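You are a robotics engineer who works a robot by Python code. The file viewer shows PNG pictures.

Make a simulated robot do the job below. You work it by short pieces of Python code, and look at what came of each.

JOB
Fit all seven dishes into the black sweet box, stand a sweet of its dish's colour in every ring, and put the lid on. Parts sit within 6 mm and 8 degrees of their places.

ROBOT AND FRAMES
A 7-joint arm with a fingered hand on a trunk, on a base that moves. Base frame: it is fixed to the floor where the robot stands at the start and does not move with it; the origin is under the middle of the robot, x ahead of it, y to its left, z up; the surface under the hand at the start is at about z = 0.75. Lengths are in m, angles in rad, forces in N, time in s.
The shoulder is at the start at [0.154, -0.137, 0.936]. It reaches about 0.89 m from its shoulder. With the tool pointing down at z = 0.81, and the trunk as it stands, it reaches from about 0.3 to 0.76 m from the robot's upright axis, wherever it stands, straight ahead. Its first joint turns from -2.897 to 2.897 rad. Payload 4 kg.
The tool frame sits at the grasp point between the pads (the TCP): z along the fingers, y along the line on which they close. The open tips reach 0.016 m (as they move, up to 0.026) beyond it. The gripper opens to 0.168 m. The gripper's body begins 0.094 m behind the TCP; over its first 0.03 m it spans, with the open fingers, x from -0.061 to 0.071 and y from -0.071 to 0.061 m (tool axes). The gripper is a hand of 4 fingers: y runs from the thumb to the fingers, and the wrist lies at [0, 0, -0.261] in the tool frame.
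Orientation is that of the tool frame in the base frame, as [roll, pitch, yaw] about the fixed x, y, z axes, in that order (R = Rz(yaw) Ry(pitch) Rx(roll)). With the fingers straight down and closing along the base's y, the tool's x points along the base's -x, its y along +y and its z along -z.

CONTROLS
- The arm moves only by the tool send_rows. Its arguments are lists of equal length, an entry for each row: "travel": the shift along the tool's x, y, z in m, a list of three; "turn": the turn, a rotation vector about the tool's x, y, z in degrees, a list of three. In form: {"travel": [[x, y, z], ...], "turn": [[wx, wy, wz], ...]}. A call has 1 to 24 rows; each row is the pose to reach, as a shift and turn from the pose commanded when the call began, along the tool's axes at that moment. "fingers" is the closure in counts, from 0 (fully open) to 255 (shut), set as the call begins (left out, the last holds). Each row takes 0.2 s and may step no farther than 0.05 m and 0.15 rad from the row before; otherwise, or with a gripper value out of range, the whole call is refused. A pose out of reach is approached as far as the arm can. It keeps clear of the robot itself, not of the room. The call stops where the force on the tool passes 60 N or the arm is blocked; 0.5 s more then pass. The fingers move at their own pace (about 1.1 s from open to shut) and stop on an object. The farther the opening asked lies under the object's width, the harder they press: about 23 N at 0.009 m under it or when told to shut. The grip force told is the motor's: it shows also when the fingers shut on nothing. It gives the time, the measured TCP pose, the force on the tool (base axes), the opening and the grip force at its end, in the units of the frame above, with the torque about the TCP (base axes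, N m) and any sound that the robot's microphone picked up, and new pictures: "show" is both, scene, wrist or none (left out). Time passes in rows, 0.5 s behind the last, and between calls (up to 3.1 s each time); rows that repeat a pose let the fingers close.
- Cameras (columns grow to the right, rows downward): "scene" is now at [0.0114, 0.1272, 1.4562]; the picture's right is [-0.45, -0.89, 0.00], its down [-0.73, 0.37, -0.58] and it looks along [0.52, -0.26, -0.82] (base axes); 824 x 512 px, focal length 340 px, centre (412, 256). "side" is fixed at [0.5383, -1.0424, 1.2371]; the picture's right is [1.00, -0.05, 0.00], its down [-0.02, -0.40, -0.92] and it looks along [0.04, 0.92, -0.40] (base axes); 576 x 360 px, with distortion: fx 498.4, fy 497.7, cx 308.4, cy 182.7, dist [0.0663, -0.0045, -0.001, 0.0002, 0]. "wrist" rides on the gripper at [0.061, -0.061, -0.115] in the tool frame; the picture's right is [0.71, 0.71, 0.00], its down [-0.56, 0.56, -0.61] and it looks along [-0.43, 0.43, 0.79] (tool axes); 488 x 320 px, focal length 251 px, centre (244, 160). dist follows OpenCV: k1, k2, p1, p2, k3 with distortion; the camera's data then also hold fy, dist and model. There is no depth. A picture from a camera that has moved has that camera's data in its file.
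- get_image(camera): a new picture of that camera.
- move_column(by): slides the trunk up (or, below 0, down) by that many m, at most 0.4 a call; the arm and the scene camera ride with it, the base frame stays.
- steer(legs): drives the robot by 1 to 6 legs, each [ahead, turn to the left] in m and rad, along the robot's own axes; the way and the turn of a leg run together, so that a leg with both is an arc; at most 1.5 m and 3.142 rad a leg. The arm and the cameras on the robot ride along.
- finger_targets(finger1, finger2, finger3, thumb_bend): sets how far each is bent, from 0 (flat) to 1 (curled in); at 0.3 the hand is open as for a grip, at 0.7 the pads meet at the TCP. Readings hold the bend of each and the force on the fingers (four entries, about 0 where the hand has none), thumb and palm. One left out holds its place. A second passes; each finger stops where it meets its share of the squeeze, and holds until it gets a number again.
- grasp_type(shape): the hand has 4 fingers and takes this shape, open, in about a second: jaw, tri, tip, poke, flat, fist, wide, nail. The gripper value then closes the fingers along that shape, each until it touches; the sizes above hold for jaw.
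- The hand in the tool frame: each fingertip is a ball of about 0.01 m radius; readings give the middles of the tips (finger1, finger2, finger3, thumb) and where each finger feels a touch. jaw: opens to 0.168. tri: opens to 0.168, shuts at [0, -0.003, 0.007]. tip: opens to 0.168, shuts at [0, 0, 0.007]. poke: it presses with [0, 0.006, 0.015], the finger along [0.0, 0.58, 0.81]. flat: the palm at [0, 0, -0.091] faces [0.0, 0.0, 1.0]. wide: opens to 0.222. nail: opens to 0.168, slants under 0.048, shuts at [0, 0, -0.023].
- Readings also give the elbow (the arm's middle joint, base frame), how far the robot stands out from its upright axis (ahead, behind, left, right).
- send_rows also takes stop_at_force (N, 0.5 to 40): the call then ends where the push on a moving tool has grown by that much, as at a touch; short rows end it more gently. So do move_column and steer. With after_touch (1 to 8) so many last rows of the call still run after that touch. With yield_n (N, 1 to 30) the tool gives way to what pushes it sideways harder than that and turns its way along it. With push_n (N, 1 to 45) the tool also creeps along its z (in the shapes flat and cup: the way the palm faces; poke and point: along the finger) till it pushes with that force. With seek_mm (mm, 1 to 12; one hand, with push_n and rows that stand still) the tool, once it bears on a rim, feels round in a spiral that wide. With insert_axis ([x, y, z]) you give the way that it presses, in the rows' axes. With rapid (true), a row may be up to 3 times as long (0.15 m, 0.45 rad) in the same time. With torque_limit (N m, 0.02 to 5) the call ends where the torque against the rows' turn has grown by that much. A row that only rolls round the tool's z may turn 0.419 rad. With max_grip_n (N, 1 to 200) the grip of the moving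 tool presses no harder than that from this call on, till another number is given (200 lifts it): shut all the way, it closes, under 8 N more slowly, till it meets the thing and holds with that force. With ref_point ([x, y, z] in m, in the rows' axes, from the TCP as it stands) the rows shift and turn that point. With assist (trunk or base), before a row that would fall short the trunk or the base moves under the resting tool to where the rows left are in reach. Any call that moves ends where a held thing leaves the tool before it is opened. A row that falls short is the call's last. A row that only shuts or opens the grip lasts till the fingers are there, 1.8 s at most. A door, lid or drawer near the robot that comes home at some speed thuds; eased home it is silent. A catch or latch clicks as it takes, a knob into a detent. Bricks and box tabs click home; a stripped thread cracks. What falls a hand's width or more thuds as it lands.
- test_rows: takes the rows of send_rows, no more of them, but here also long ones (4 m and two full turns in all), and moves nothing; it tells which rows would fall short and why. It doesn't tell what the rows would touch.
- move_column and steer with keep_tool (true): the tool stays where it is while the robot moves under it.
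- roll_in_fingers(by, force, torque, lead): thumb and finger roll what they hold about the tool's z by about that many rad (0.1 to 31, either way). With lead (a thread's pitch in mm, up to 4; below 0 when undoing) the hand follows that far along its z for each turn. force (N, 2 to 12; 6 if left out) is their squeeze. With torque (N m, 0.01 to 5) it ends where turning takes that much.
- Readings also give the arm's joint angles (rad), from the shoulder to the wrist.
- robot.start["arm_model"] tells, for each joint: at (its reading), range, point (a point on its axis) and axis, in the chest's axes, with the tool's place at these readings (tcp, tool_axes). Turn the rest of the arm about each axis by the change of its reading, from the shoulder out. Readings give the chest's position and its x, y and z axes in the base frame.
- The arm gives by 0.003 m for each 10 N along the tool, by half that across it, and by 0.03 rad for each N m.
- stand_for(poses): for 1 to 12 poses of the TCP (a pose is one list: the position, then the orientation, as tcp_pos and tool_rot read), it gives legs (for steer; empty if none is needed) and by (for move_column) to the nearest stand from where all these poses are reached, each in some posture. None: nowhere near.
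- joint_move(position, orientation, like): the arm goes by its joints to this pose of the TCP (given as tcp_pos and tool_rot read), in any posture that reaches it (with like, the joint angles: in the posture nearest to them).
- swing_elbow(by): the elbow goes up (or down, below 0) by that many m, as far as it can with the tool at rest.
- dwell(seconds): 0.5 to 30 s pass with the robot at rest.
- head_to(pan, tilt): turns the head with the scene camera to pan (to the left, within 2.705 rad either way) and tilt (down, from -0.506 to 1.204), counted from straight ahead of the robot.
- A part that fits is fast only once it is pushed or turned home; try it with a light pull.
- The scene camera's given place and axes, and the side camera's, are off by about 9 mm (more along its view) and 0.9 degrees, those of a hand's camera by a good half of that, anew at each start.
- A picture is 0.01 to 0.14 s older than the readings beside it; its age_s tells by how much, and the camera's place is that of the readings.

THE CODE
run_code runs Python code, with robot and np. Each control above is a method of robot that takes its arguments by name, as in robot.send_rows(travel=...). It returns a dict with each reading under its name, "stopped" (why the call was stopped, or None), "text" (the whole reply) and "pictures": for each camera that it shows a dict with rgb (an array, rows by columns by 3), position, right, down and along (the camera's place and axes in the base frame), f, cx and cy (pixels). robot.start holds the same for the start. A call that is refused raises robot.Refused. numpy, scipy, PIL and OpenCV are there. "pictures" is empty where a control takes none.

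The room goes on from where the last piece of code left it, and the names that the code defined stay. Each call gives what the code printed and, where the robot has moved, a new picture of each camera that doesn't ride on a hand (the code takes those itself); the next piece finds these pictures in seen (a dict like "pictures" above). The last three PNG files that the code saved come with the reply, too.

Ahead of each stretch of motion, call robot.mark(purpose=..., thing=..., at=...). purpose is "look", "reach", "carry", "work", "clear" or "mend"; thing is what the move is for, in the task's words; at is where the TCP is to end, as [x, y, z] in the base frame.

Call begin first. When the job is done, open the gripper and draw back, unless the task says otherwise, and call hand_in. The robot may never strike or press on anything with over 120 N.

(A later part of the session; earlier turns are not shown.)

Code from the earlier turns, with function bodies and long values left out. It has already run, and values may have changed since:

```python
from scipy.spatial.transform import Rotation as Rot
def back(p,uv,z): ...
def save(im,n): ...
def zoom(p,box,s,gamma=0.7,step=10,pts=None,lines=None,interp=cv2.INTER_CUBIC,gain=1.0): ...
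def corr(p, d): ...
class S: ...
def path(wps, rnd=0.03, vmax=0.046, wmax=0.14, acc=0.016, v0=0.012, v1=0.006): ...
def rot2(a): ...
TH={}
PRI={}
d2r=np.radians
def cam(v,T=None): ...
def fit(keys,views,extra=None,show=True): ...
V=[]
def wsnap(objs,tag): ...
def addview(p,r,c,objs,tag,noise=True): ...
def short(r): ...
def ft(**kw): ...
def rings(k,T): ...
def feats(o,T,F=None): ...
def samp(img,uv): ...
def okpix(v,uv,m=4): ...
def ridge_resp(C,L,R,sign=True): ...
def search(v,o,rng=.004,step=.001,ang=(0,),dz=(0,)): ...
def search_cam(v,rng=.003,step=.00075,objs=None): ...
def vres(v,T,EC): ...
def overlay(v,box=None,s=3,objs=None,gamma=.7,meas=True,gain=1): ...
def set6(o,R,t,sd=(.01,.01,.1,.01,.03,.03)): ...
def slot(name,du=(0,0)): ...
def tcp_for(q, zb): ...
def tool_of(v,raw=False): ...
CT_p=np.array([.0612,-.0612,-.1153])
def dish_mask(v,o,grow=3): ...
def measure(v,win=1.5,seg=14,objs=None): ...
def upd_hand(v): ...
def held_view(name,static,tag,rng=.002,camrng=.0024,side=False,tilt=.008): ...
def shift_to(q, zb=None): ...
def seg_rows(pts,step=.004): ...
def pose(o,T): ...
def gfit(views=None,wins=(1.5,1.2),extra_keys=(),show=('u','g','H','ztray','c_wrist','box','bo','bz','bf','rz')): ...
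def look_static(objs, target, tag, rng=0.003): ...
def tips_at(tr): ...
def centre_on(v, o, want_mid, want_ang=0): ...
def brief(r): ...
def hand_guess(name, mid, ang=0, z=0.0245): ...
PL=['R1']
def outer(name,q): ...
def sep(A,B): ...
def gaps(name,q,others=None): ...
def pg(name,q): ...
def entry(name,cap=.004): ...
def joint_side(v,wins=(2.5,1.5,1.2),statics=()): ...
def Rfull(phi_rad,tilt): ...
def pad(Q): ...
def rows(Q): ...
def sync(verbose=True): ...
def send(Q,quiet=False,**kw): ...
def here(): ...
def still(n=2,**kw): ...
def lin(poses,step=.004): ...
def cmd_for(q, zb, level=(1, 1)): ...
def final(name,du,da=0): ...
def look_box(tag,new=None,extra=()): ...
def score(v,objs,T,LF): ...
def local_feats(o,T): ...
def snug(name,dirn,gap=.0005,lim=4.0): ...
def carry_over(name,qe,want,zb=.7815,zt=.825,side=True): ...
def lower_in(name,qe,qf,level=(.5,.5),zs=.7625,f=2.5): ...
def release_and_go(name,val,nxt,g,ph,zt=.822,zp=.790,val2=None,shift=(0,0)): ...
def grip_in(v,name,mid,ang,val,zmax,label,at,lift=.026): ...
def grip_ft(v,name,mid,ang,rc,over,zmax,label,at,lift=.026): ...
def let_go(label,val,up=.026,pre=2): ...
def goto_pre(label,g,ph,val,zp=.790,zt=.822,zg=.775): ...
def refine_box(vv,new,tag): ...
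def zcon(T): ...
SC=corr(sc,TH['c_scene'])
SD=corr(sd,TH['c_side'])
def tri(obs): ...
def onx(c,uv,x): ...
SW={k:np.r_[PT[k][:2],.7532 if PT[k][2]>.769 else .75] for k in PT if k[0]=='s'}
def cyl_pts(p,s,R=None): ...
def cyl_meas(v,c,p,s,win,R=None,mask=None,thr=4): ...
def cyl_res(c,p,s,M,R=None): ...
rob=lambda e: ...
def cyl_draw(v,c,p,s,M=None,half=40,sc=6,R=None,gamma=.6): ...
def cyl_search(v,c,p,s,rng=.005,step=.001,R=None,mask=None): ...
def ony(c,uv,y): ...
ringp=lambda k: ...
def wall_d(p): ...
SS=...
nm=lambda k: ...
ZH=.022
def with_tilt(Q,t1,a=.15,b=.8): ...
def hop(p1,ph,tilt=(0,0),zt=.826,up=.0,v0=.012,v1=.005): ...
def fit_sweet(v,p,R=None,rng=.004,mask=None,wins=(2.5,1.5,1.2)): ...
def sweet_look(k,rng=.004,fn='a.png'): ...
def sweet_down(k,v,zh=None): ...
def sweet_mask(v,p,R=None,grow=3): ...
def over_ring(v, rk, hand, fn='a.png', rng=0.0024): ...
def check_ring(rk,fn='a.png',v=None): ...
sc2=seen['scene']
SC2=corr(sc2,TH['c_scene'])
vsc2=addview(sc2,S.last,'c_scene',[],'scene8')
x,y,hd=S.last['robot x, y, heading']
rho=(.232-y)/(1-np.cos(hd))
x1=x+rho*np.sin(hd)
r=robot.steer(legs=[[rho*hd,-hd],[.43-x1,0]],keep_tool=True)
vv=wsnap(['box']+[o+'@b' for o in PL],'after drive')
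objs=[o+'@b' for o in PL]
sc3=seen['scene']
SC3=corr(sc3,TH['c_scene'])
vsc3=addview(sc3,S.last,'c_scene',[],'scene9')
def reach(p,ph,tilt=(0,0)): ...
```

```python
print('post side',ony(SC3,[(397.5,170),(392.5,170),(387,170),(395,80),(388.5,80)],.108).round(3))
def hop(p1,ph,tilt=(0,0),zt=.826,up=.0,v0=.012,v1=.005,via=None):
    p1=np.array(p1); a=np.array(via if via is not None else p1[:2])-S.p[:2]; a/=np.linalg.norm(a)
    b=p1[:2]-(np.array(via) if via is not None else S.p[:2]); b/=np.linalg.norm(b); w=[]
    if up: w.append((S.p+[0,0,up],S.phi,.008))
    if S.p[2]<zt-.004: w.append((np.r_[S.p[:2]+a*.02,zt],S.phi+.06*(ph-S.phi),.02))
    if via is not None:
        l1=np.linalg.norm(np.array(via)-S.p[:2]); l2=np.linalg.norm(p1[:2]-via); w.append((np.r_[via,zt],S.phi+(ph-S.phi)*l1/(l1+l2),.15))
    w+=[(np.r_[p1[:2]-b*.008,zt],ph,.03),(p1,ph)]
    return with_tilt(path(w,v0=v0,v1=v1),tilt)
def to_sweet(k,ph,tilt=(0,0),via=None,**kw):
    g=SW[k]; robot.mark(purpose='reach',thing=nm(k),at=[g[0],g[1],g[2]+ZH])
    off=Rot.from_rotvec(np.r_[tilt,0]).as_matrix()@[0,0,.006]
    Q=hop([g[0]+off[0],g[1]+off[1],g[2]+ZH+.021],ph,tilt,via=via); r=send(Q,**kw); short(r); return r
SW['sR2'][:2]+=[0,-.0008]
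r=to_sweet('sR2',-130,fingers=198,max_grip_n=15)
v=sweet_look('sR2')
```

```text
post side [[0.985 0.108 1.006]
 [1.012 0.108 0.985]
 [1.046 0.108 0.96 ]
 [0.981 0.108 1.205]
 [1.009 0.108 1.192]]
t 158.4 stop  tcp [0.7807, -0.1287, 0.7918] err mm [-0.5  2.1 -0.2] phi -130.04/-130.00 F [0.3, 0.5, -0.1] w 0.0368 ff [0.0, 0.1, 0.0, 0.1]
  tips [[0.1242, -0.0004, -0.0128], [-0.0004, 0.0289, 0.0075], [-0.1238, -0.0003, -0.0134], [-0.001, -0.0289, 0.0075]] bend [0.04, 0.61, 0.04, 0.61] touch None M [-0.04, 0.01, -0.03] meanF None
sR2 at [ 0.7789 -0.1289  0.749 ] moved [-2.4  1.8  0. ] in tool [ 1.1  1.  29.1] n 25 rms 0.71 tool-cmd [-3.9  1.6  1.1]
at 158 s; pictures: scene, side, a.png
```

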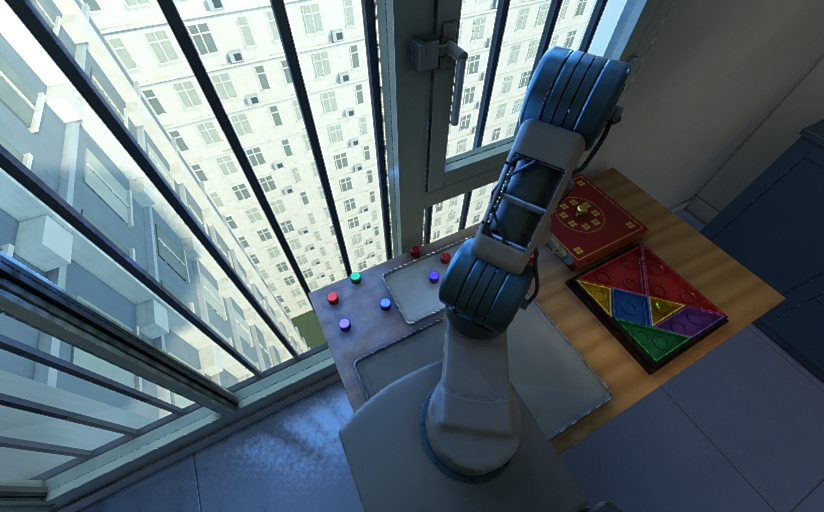

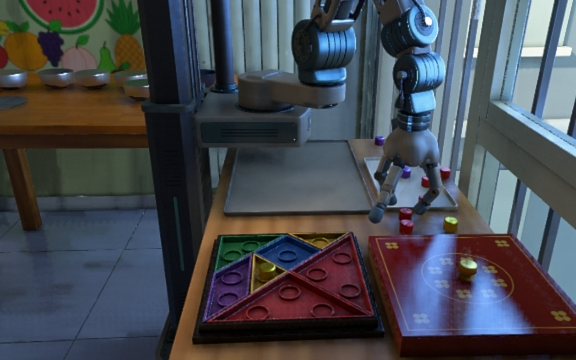

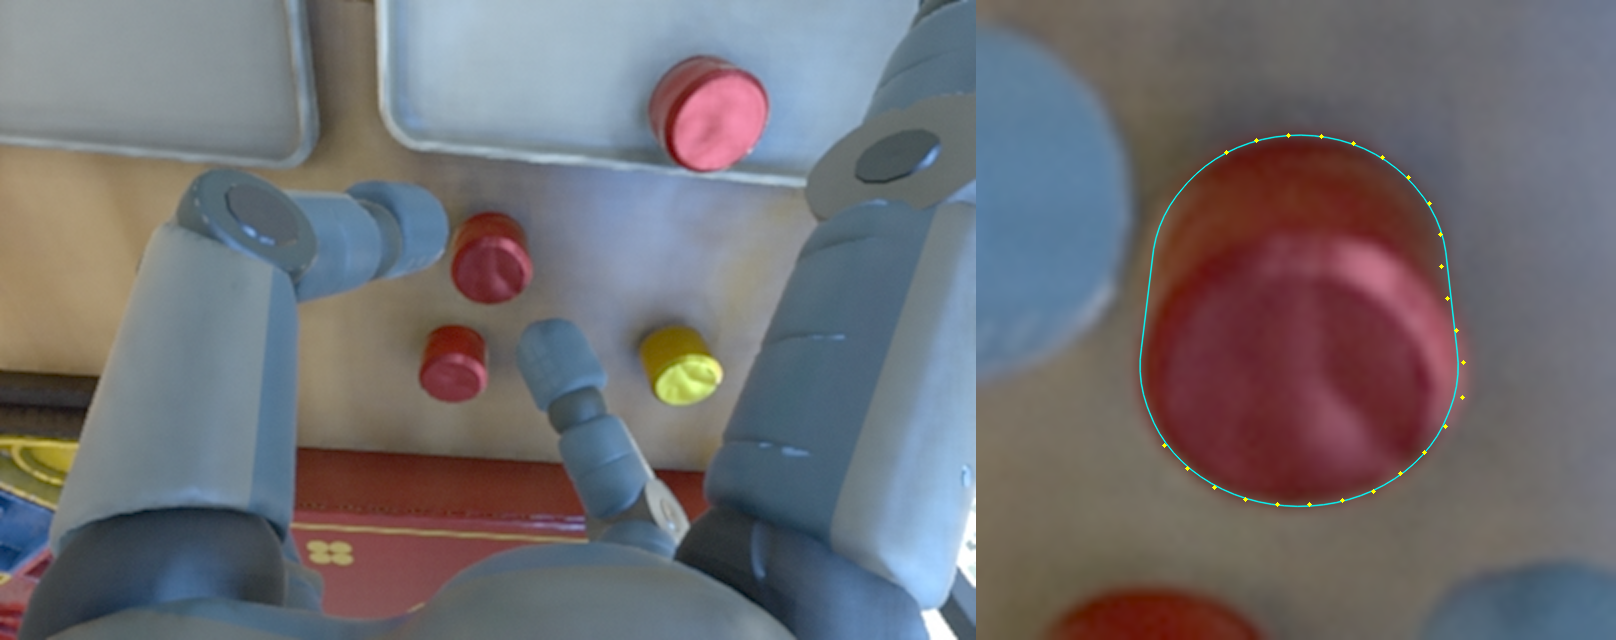

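```python
def sweet_look(k,rng=.004,fn='a.png',quiet=False):
    v=wsnap([],k+' look'); Rt,tt=tool_of(v); dz=.6*(tt[2]-S.p[2]-.0004)   # most of a height mismatch is noise in the camera's place
    p,M,e=fit_sweet(v,SW[k]+np.r_[(tt-S.p)[:2]*.6,dz],rng=rng)
    v['sw']=p; v['rel']=p-tt; v['hand']=Rt.T@(p-tt)
    print(k,'at',p.round(4),'in tool',((Rt.T@(p+[0,0,.015]-tt))*1000).round(1),'n',len(M[0]),'rms %.2f'%e,'tool-cmd',((tt-S.p)*1000).round(1))
    if fn: save(np.hstack([zoom(v['p'],(0,0,488,320),2,.6,0),cyl_draw(v,cam(v),p,SS,M,40,8)]),fn)
    return v
def sweet_down(k,v,zh=None):
    off=Rot.from_rotvec(np.r_[S.tilt,0]).as_matrix()@[0,0,.006]
    p1=np.r_[S.p[:2]+v['rel'][:2]*.85+off[:2],SW[k][2]+(zh or ZH)]; h=here(); e=h.copy(); e[:3]=p1
    Q=[h+(e-h)*np.r_[a,a,b,1,1,1] for a,b in ((.6,.15),(1,.45),(1,.8),(1,1))]
    r=send(Q); return r
v=sweet_look('sR2')
r=sweet_down('sR2',v); short(r)
if max(r['finger forces'])<1.5:
    r=ft(finger1=0,finger3=0,finger2=.69,thumb_bend=.69); print('gf',r['gripper_force'])
    v3=sweet_look('sR2',.002,'b.png')
save(zoom(robot.get_image(camera='side')['pictures']['side'],(350,130,490,250),9,.55),'c.png')
```

```text
sR2 at [ 0.7788 -0.1287  0.7494] in tool [ 1.3  0.8 28.7] n 25 rms 0.65 tool-cmd [-3.9  1.6  1.1]
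t 159.5 stop  tcp [0.7816, -0.1299, 0.7693] err mm [-0.9  0.5 -1.7] phi -130.10/-130.00 F [0.0, 1.3, 0.4] w 0.0368 ff [0.0, 0.0, 0.0, 0.0]
  tips [[0.1242, -0.0004, -0.0128], [-0.0004, 0.0289, 0.0075], [-0.1238, -0.0003, -0.0134], [-0.001, -0.0289, 0.0075]] bend [0.04, 0.61, 0.04, 0.61] touch None M [0.01, 0.0, 0.01] meanF None
t 160.8 stop  tcp [0.781, -0.1296, 0.7742] err mm [-1.5  0.8  3.2] phi -130.10/-130.00 F [-2.6, 1.2, 4.7] w 0.1179 ff [0.0, 8.7, 0.1, 8.2]
  tips [[0.1303, 0.0007, -0.0189], [0.0002, 0.0287, 0.0122], [-0.1298, -0.0005, -0.0175], [-0.0005, -0.0105, 0.007]] bend [0.0, 0.6, 0.0, 0.7] touch [None, [0.0005, 0.0241, 0.0137], None, [-0.0007, -0.004, 0.0089]] M [-0.07, -0.04, -0.01] meanF [-0.42, 0.21, 1.38]
gf 8.3
sR2 at [ 0.7851 -0.1315  0.7499] in tool [1.1 6.5 8. ] n 12 rms 0.58 tool-cmd [-3.1  2.3  2. ]
at 161 s; pictures: scene, side, a.png, b.png, c.png
```

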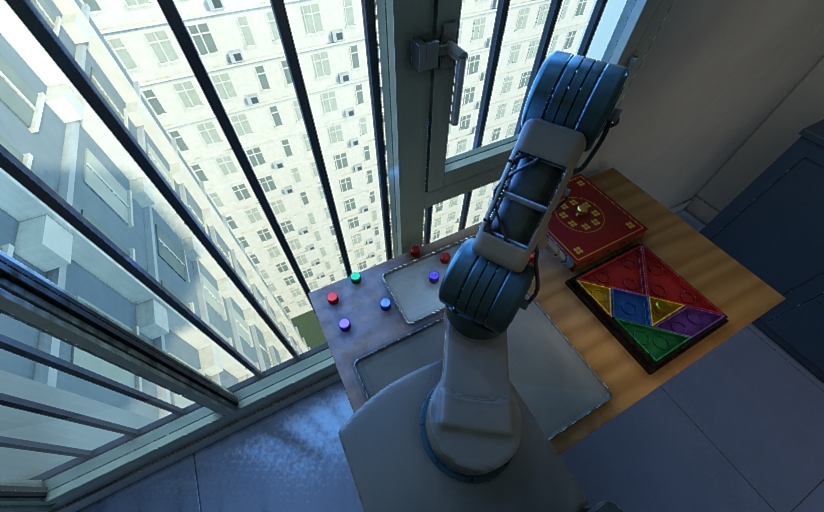

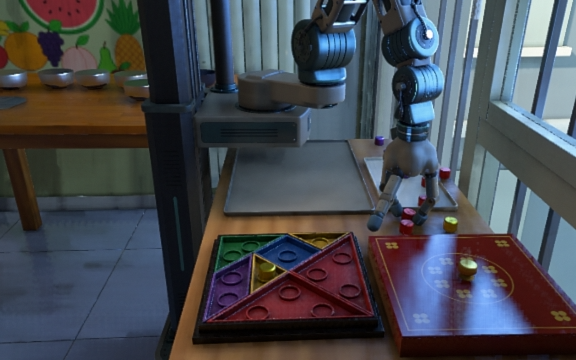

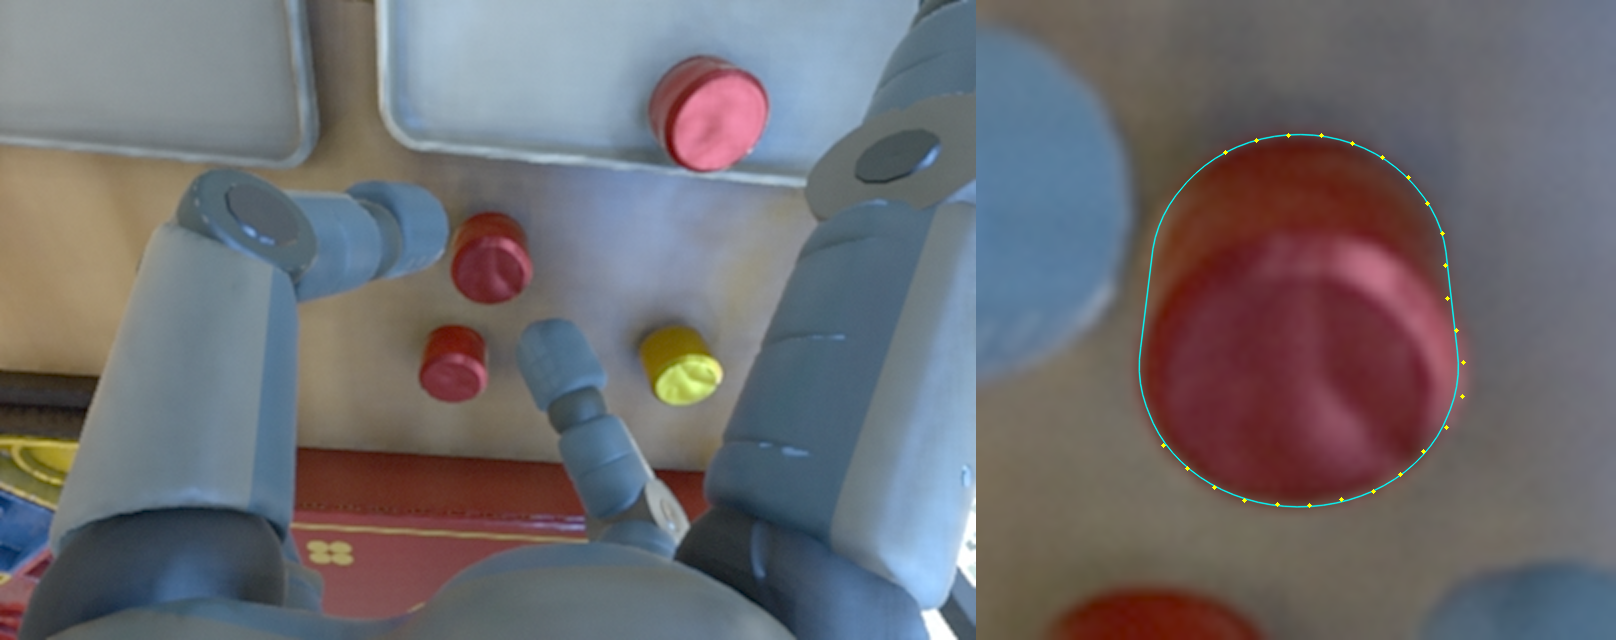

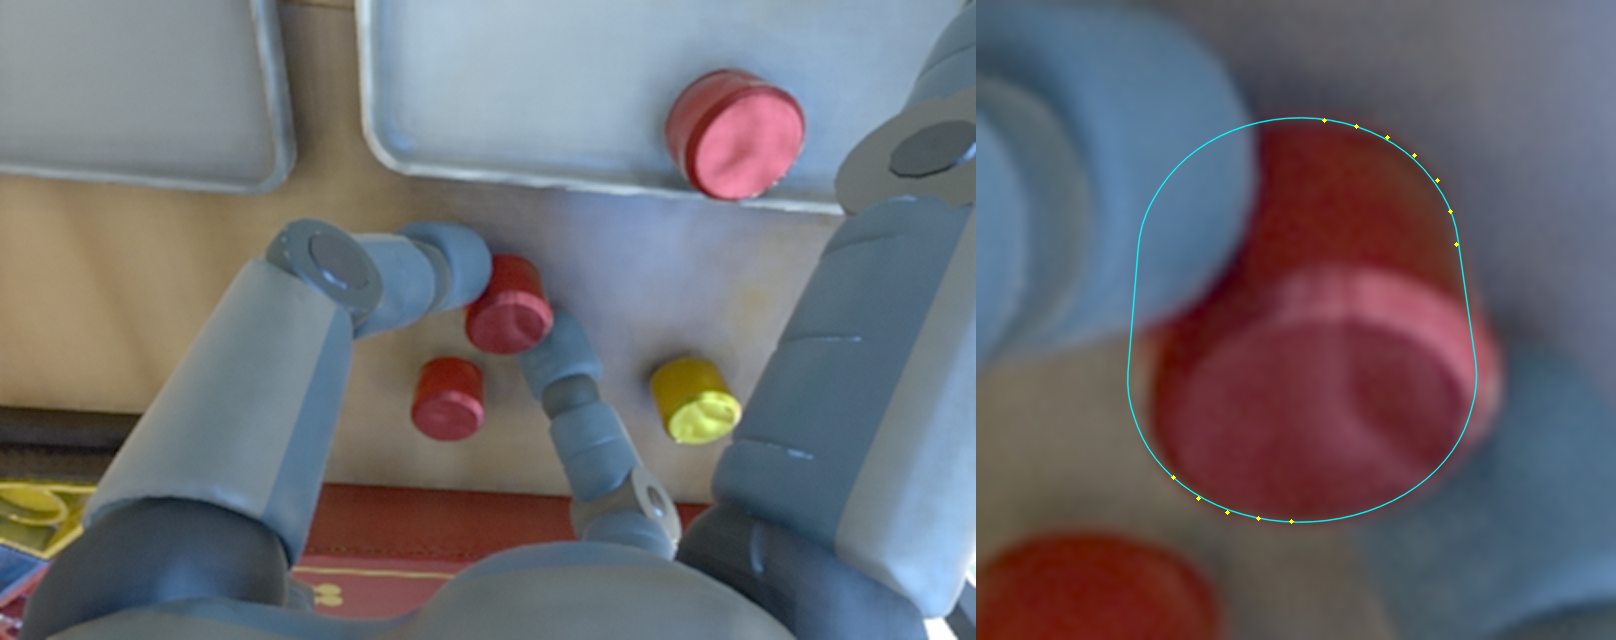

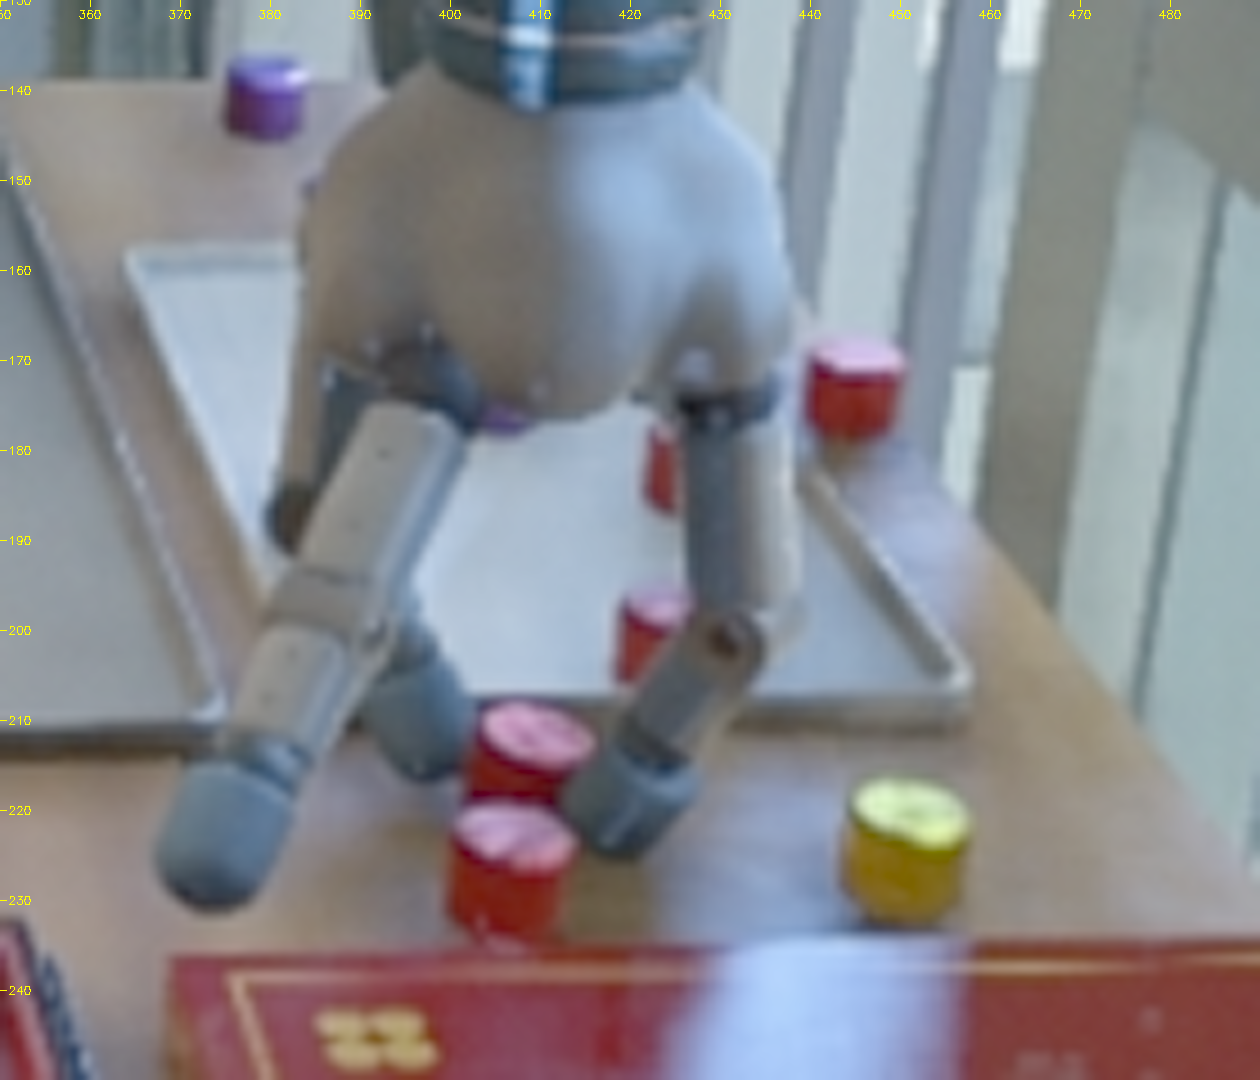

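```python
robot.mark(purpose='mend',thing='red sweet',at=[float(S.p[0]),float(S.p[1]),.771])
h=here(); e=h.copy(); e[:3]+=S.R@[.001,.004,0]
r=send([h,h+(e-h)*.5,e],fingers=188,max_grip_n=200); short(r)
v=sweet_look('sR2',.005)
save(zoom(robot.get_image(camera='side')['pictures']['side'],(350,130,490,250),9,.55),'c.png')
```

```text
t 162.7 stop  tcp [0.7868, -0.1313, 0.7716] err mm [0.6 0.9 0.6] phi -130.04/-130.00 F [-0.8, -0.2, 0.2] w 0.0447 ff [0.0, 0.0, 0.0, 0.0]
  tips [[0.1248, 0.0001, -0.0138], [0.0006, 0.0317, 0.0074], [-0.1246, 0.0002, -0.0132], [-0.0006, -0.0317, 0.0067]] bend [0.04, 0.59, 0.04, 0.59] touch None M [0.01, -0.01, -0.03] meanF None
sR2 at [ 0.7846 -0.1318  0.7491] in tool [0.1 1.2 7.5] n 27 rms 0.79 tool-cmd [-2.5  1.1  0.6]
at 163 s; pictures: scene, side, a.png, c.png
```

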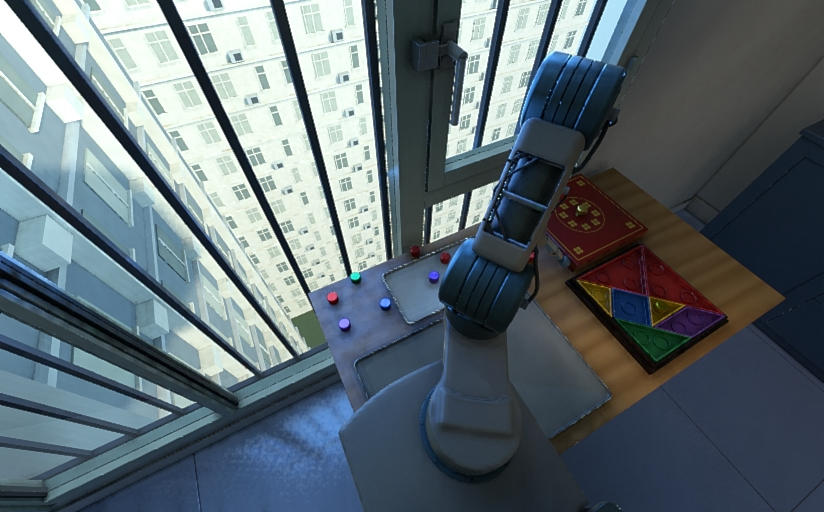

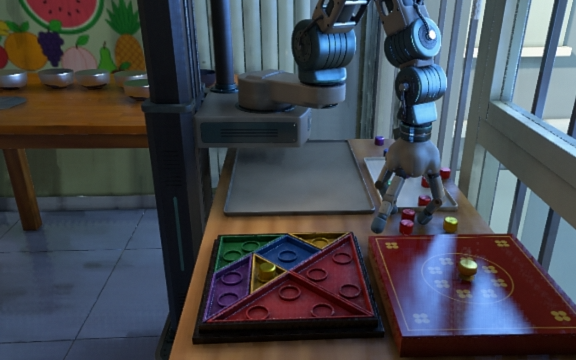

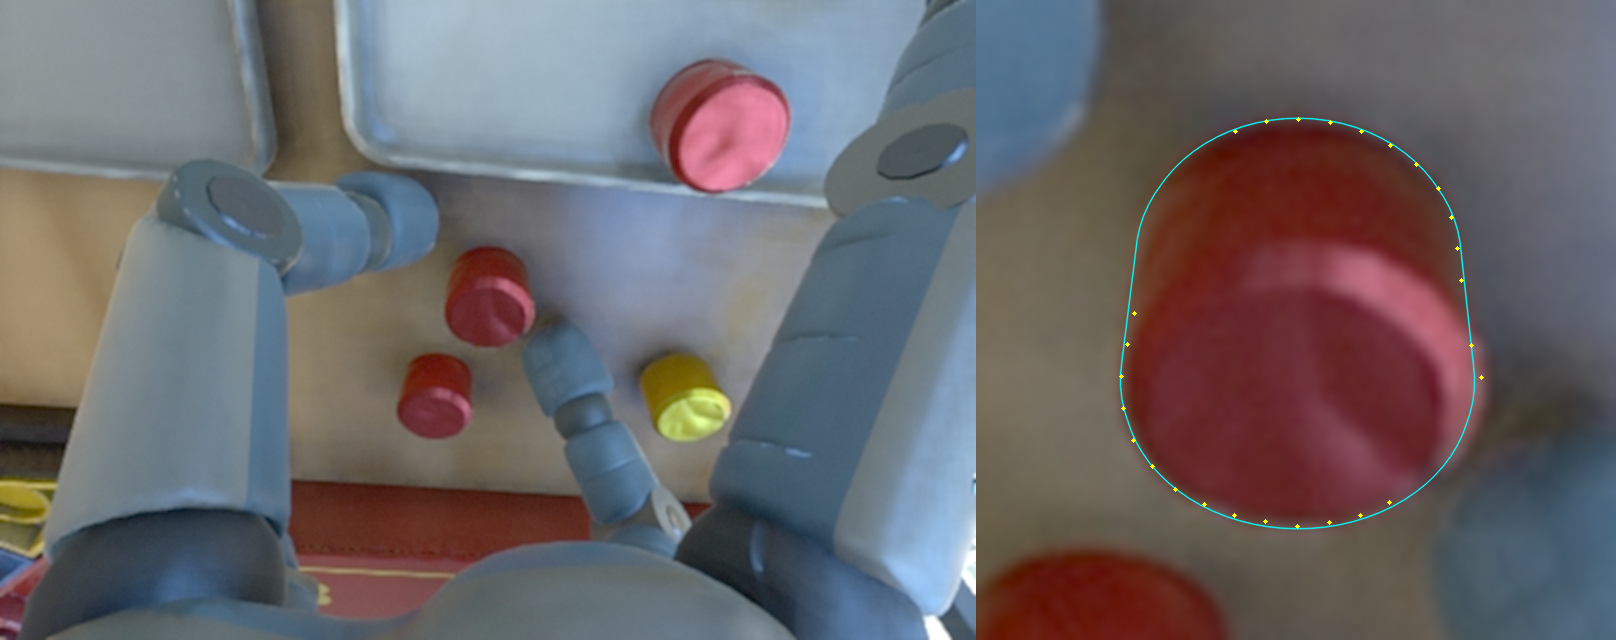

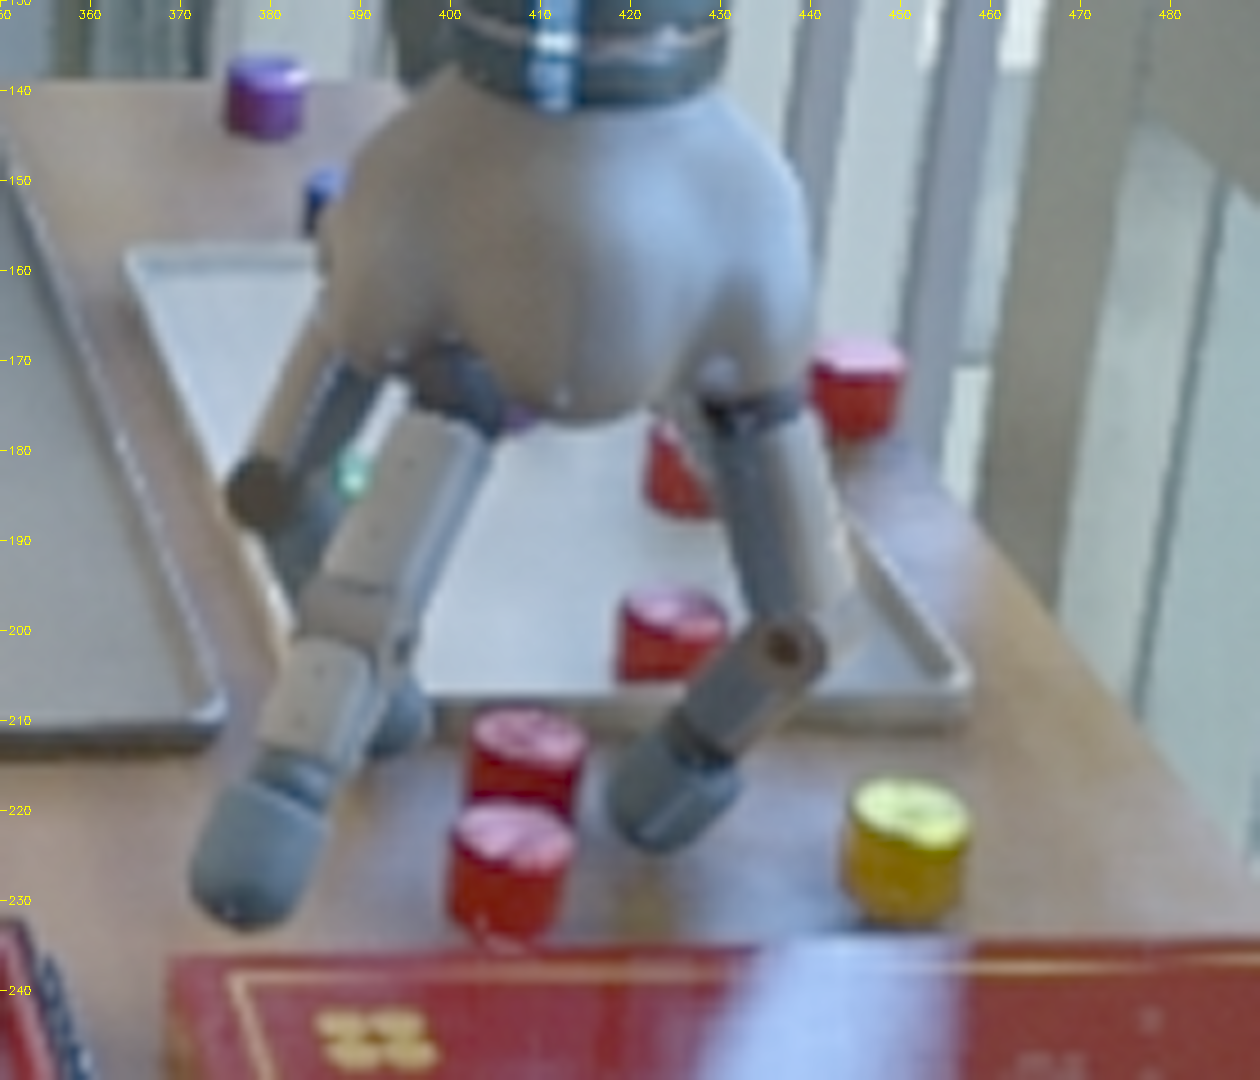

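```python
robot.mark(purpose='reach',thing='red sweet',at=[float(S.p[0]),float(S.p[1]),.771])
h=here(); h[:3]+=S.R@[0,.0006,0]
r=send([h,h],fingers=223); short(r); print('gf',r['gripper_force'])
v3=sweet_look('sR2',.002,'b.png')
save(zoom(robot.get_image(camera='side')['pictures']['side'],(350,130,490,250),9,.55),'c.png')
```

```text
t 164.2 stop  tcp [0.7872, -0.1321, 0.7732] err mm [0.5 0.5 2.2] phi -130.10/-130.00 F [0.4, -0.6, 0.6] w 0.0254 ff [0.0, 12.0, 0.0, 12.1]
  tips [[0.1081, -0.0002, 0.0001], [-0.0004, 0.0199, 0.0063], [-0.1102, 0.0002, -0.0011], [-0.0003, -0.02, 0.005]] bend [0.19, 0.65, 0.17, 0.64] touch [None, [0.0008, 0.0131, 0.0057], None, [0.0001, -0.0132, 0.0043]] M [-0.01, -0.01, 0.01] meanF None
gf 13.1
sR2 at [ 0.784  -0.1312  0.7496] in tool [-0.3 -1.7  7.8] n 13 rms 0.36 tool-cmd [-1.2  0.5  1.4]
at 164 s; pictures: scene, side, b.png, c.png
```

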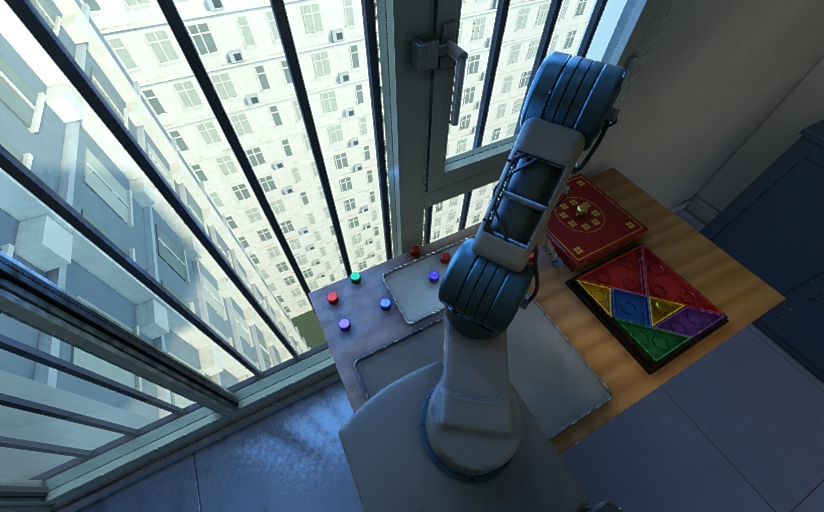

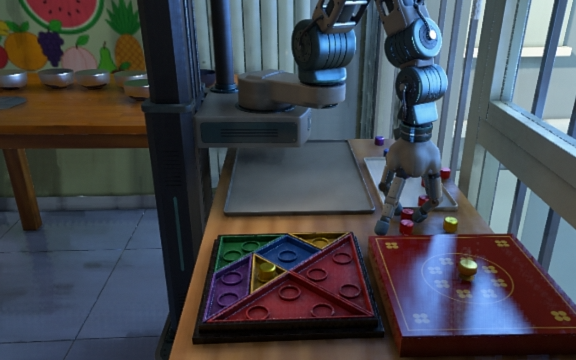

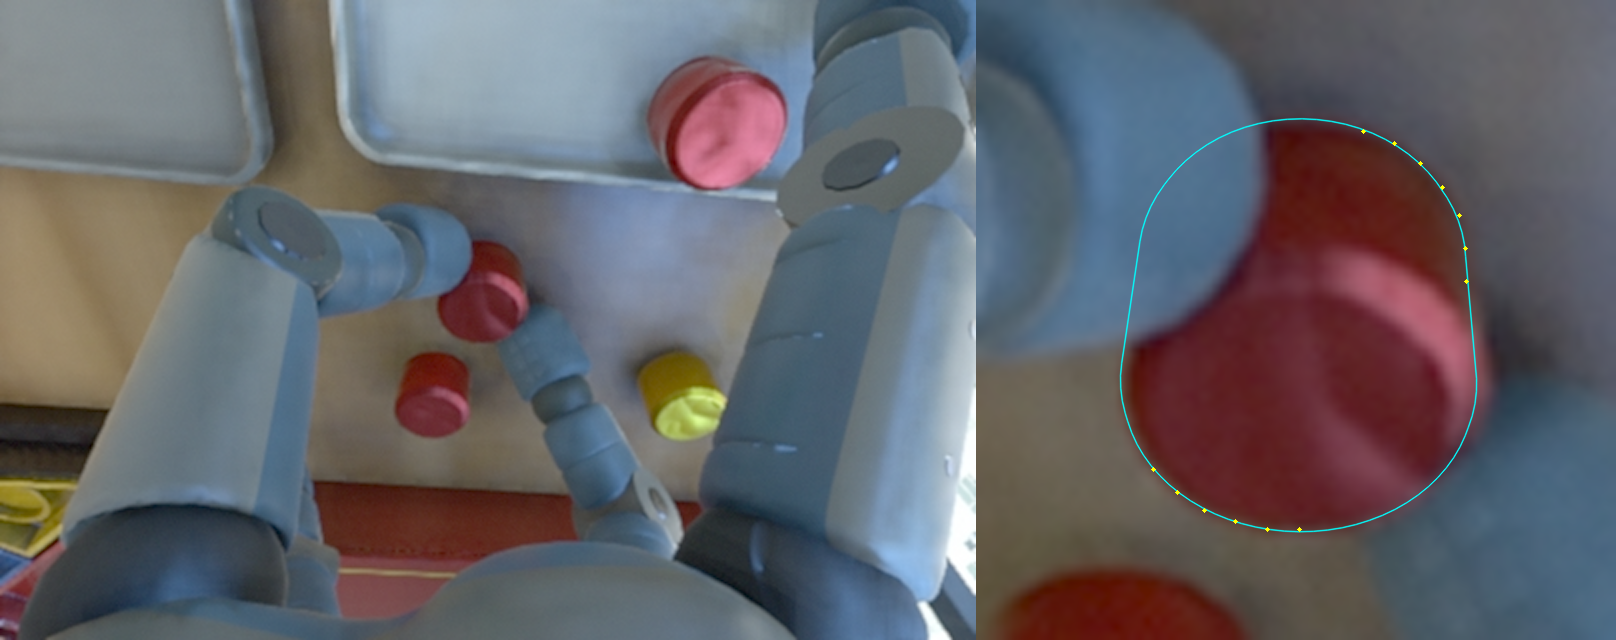

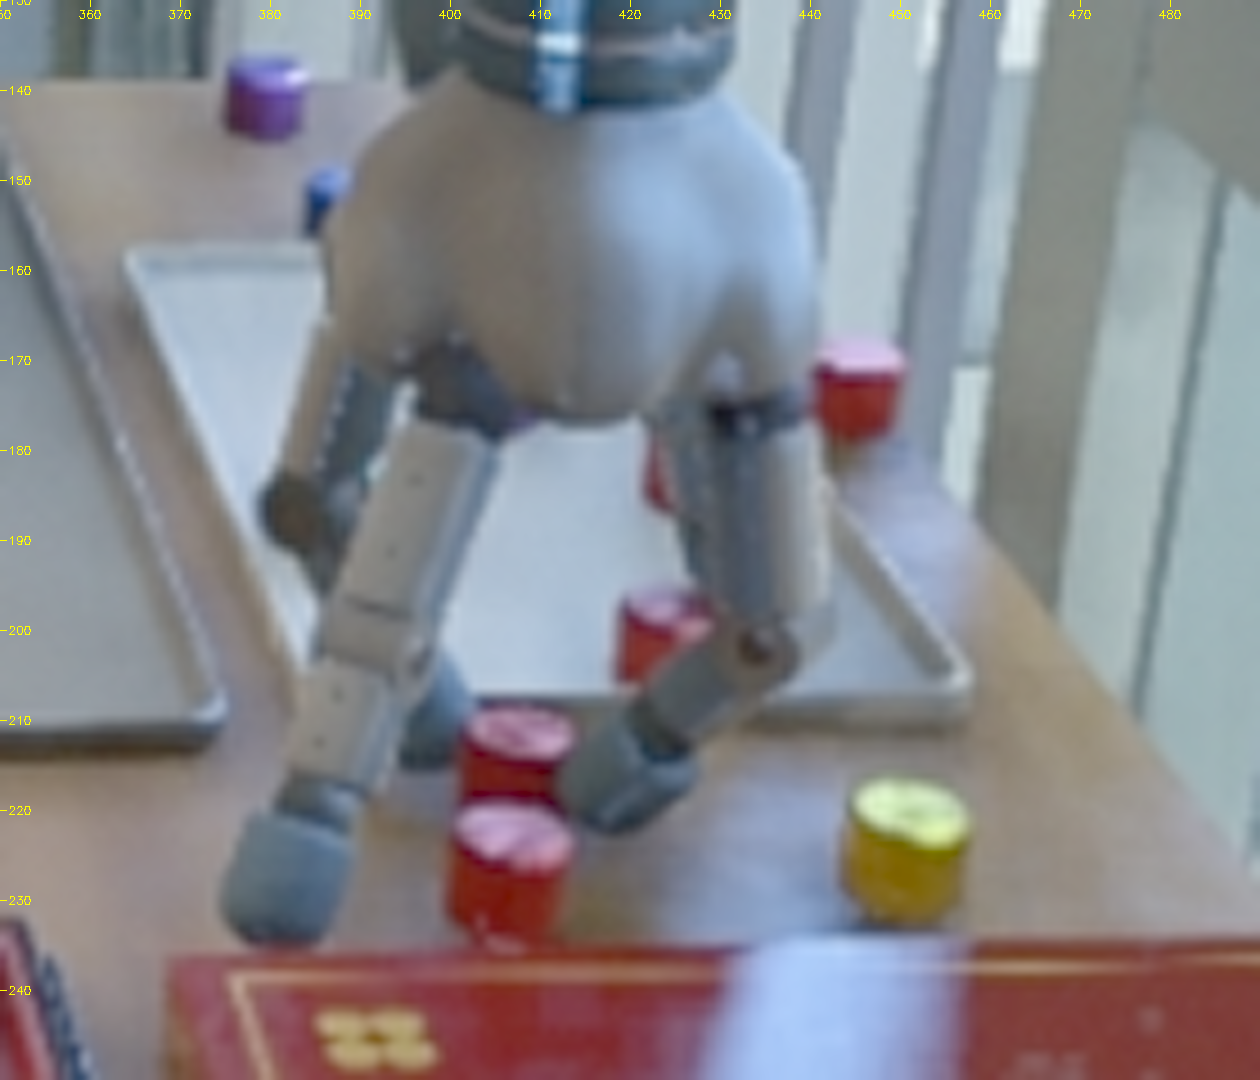

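```python
def hand_of(v3,z=None):
    hd=v3['hand'].copy(); return hd if z is None else hd+(z-hd[2])*(hd-CT_p)/(hd-CT_p)[2]
def to_ring(k,rk,ph,hand,tilt=(0,0),via=None,zb=.7762):
    c_=ringp(rk); robot.mark(purpose='carry',thing=nm(k),at=[c_[0],c_[1],.789])
    p1=np.r_[c_,zb]-Rfull(d2r(ph),np.array(tilt))@hand
    r=send(hop(p1,ph,tilt,up=.014,v0=.006,via=via)); short(r)
    return r
def look_ring(k,rk,hand,fn='a.png'):
    return over_ring(wsnap(['box']+[o+'@b' for o in PL],k+' over'),rk,hand,fn)
hand=hand_of(v3,.0225); print(hand)
r=to_ring('sR2','R1b',-100,hand)
vh=look_ring('sR2','R1b',hand)
save(zoom(robot.get_image(camera='side')['pictures']['side'],(250,235,390,345),10,.55),'c.png')
```

```text
[-0.0002 -0.0018  0.0225]
t 167.3 stop  tcp [0.5885, -0.4401, 0.7995] err mm [0.4 1.4 0.8] phi -99.96/-100.00 F [0.8, 0.2, -0.2] w 0.025 ff [0.0, 8.4, 0.0, 8.4]
  tips [[0.0987, 0.0005, 0.0051], [-0.0004, 0.0199, 0.0063], [-0.0976, 0.0001, 0.0052], [0.0, -0.0201, 0.006]] bend [0.27, 0.65, 0.27, 0.64] touch [None, [0.0004, 0.0129, 0.0067], None, [-0.0009, -0.013, 0.0059]] M [0.0, 0.02, 0.01] meanF None
reg (np.float64(6.96), array([-0., -0.])) {'R1@b': 27, 'R2@b': 26} dish moved [ 0.1  0.7 -0. ] tool-cmd [1.8 2.7 1.2]
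in hand [ 0.2 -1.9 22.5] was [-0.2 -1.8 22.5] n 14 rms 0.62 ring-sweet mm [-1.7 -2.4] by grip picture [-1.7 -2.1] bottom z 0.7774
at 167 s; pictures: scene, side, a.png, c.png
```

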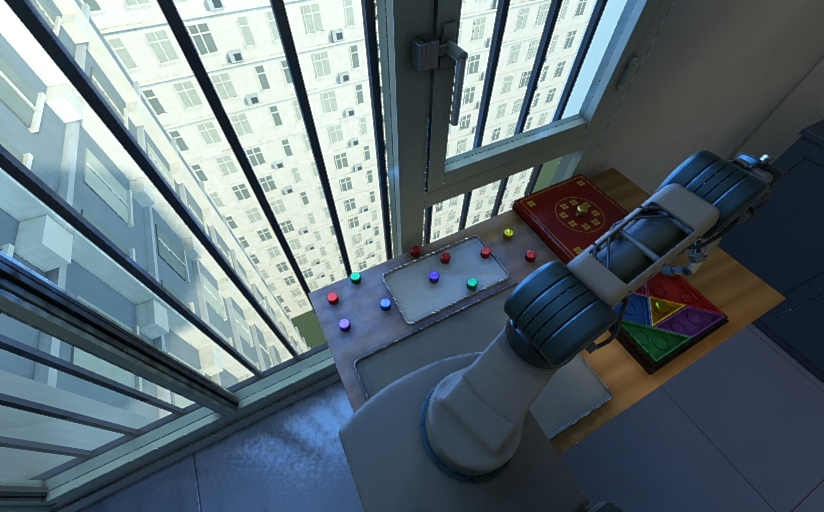

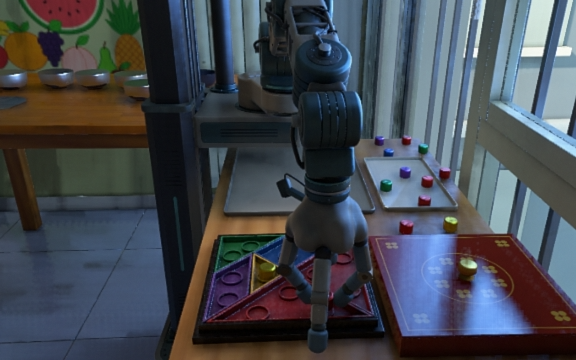

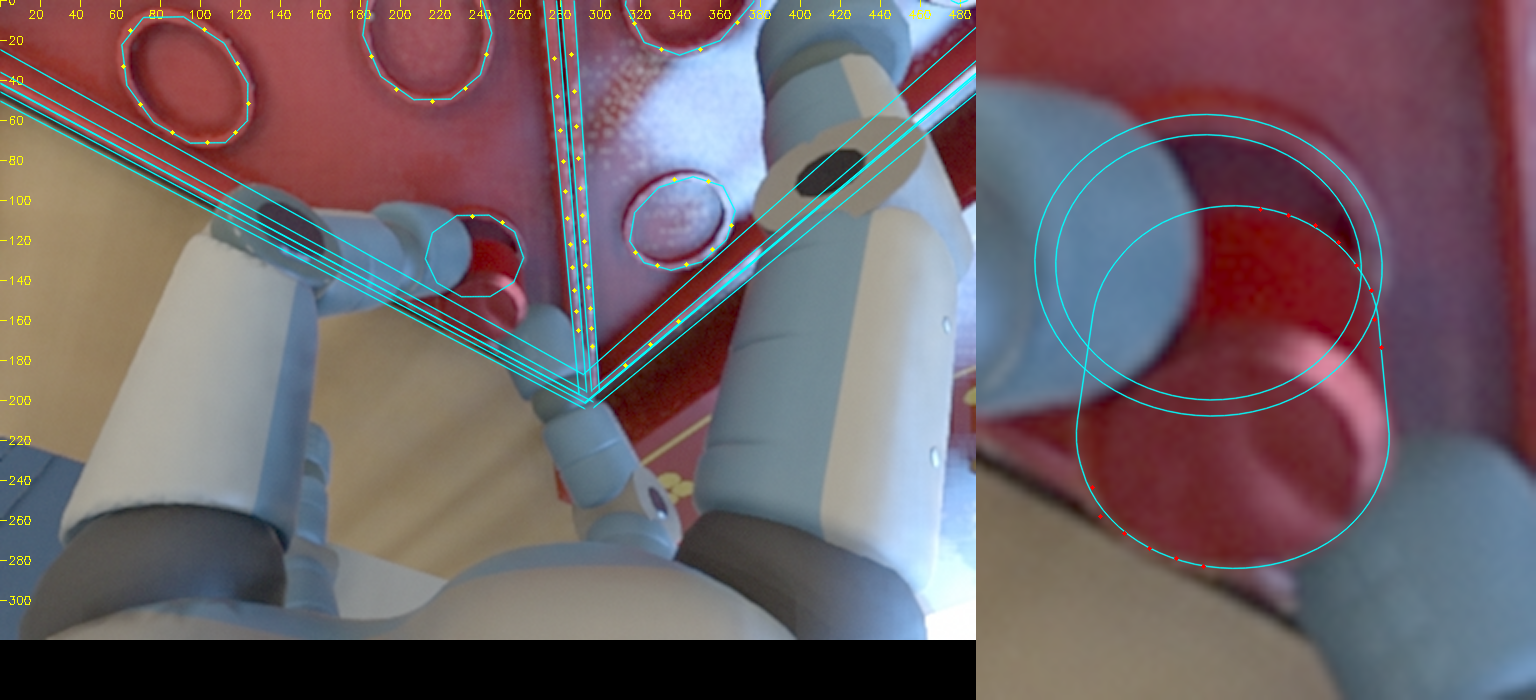

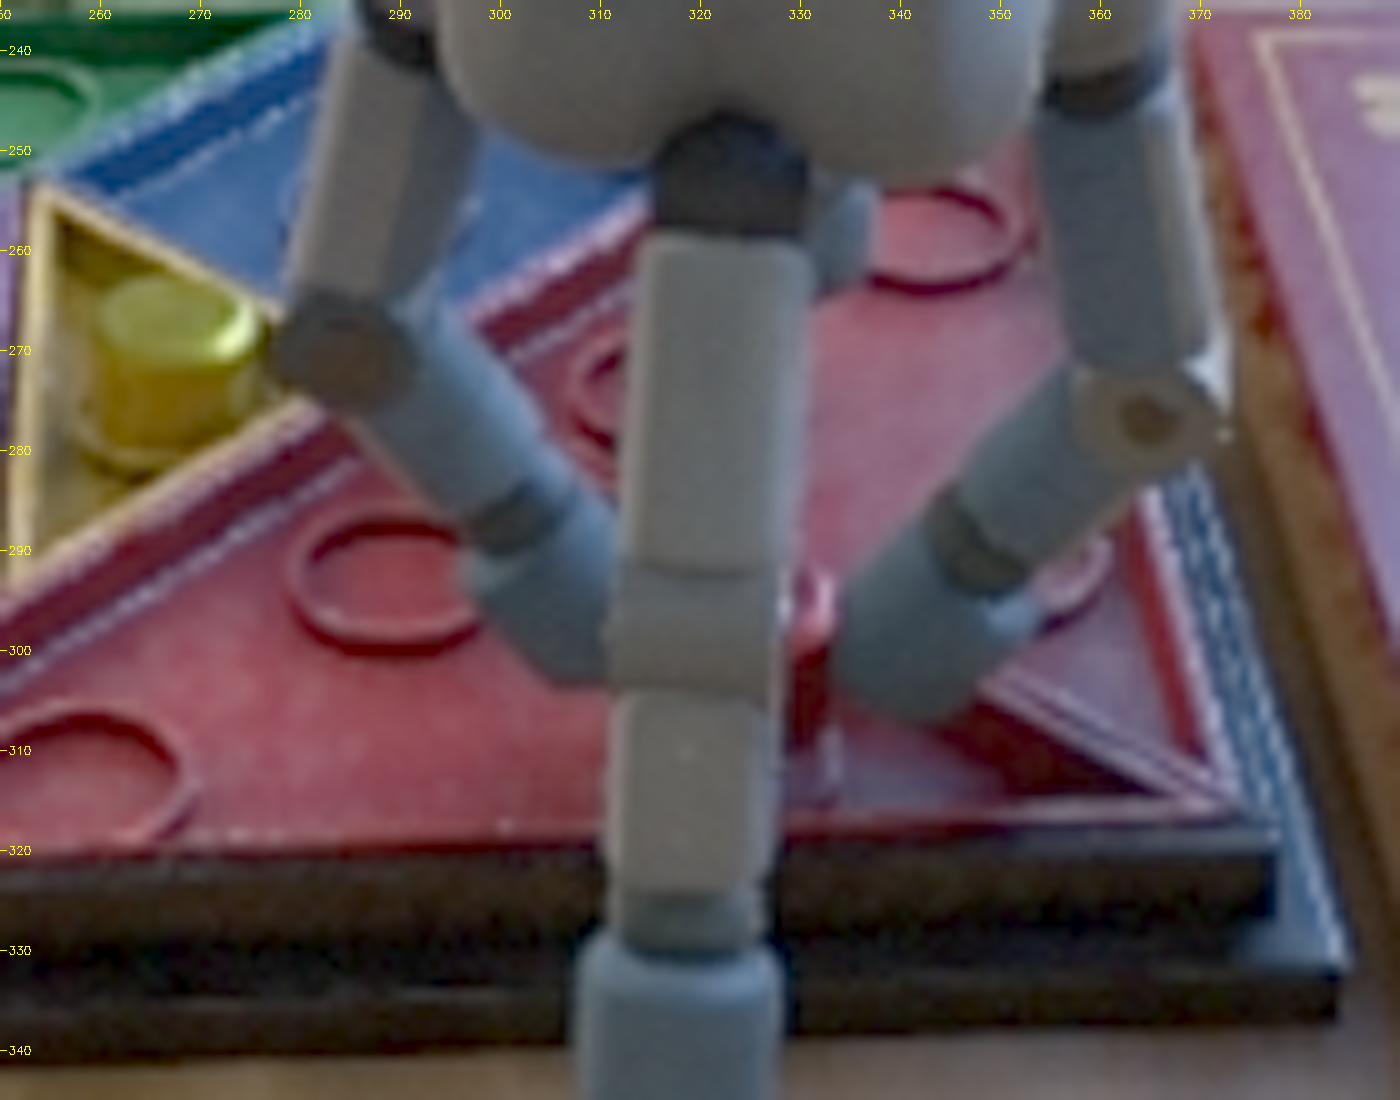

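```python
def ring_down(vh,zend=.7615,f=2.5,step=.002):
    h=here(); er=.5*(vh['err']+vh['err0']); e=np.r_[er,0,0,0,0]; dz=np.array([0,0,-1,0,0,0.]); D=vh['sw'][2]-zend
    Q=[h+e*.7+dz*.0015,h+e+dz*.0035]+[h+e+dz*z for z in np.linspace(.0035,D,int(np.ceil((D-.0035)/step))+1)[1:]]
    r=send(Q,stop_at_force=f); short(r); return r
r=ring_down(vh)
vd=look_ring('sR2','R1b',hand)
save(zoom(robot.get_image(camera='side')['pictures']['side'],(250,235,390,345),10,.55),'c.png')
```

```text
t 169.1 stop stopped in row 6: the force on the tool changed by as much a tcp [0.5865, -0.4436, 0.792] err mm [ 0.4  0.2 -0.2] phi -99.96/-99.99 F [1.2, 1.7, 1.5] w 0.026 ff [0.1, 10.1, 0.0, 9.7]
  tips [[0.0987, 0.0005, 0.0051], [0.0002, 0.0188, 0.0053], [-0.0976, 0.0001, 0.0052], [0.0, -0.0201, 0.006]] bend [0.27, 0.66, 0.27, 0.64] touch [None, [0.0004, 0.0131, 0.0055], None, [0.0001, -0.0128, 0.0065]] M [0.04, -0.01, -0.03] meanF None
reg (np.float64(6.53), array([0.0006, 0.0018])) {'R1@b': 32, 'R2@b': 25} dish moved [ 0.2 -0.2  0.1] tool-cmd [0.6 1.6 1.4]
in hand [ 0.  -1.3 22.5] was [-0.2 -1.8 22.5] n 14 rms 1.05 ring-sweet mm [1.1 1.2] by grip picture [1.7 1.3] bottom z 0.7710
at 169 s; pictures: scene, side, a.png, c.png
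```

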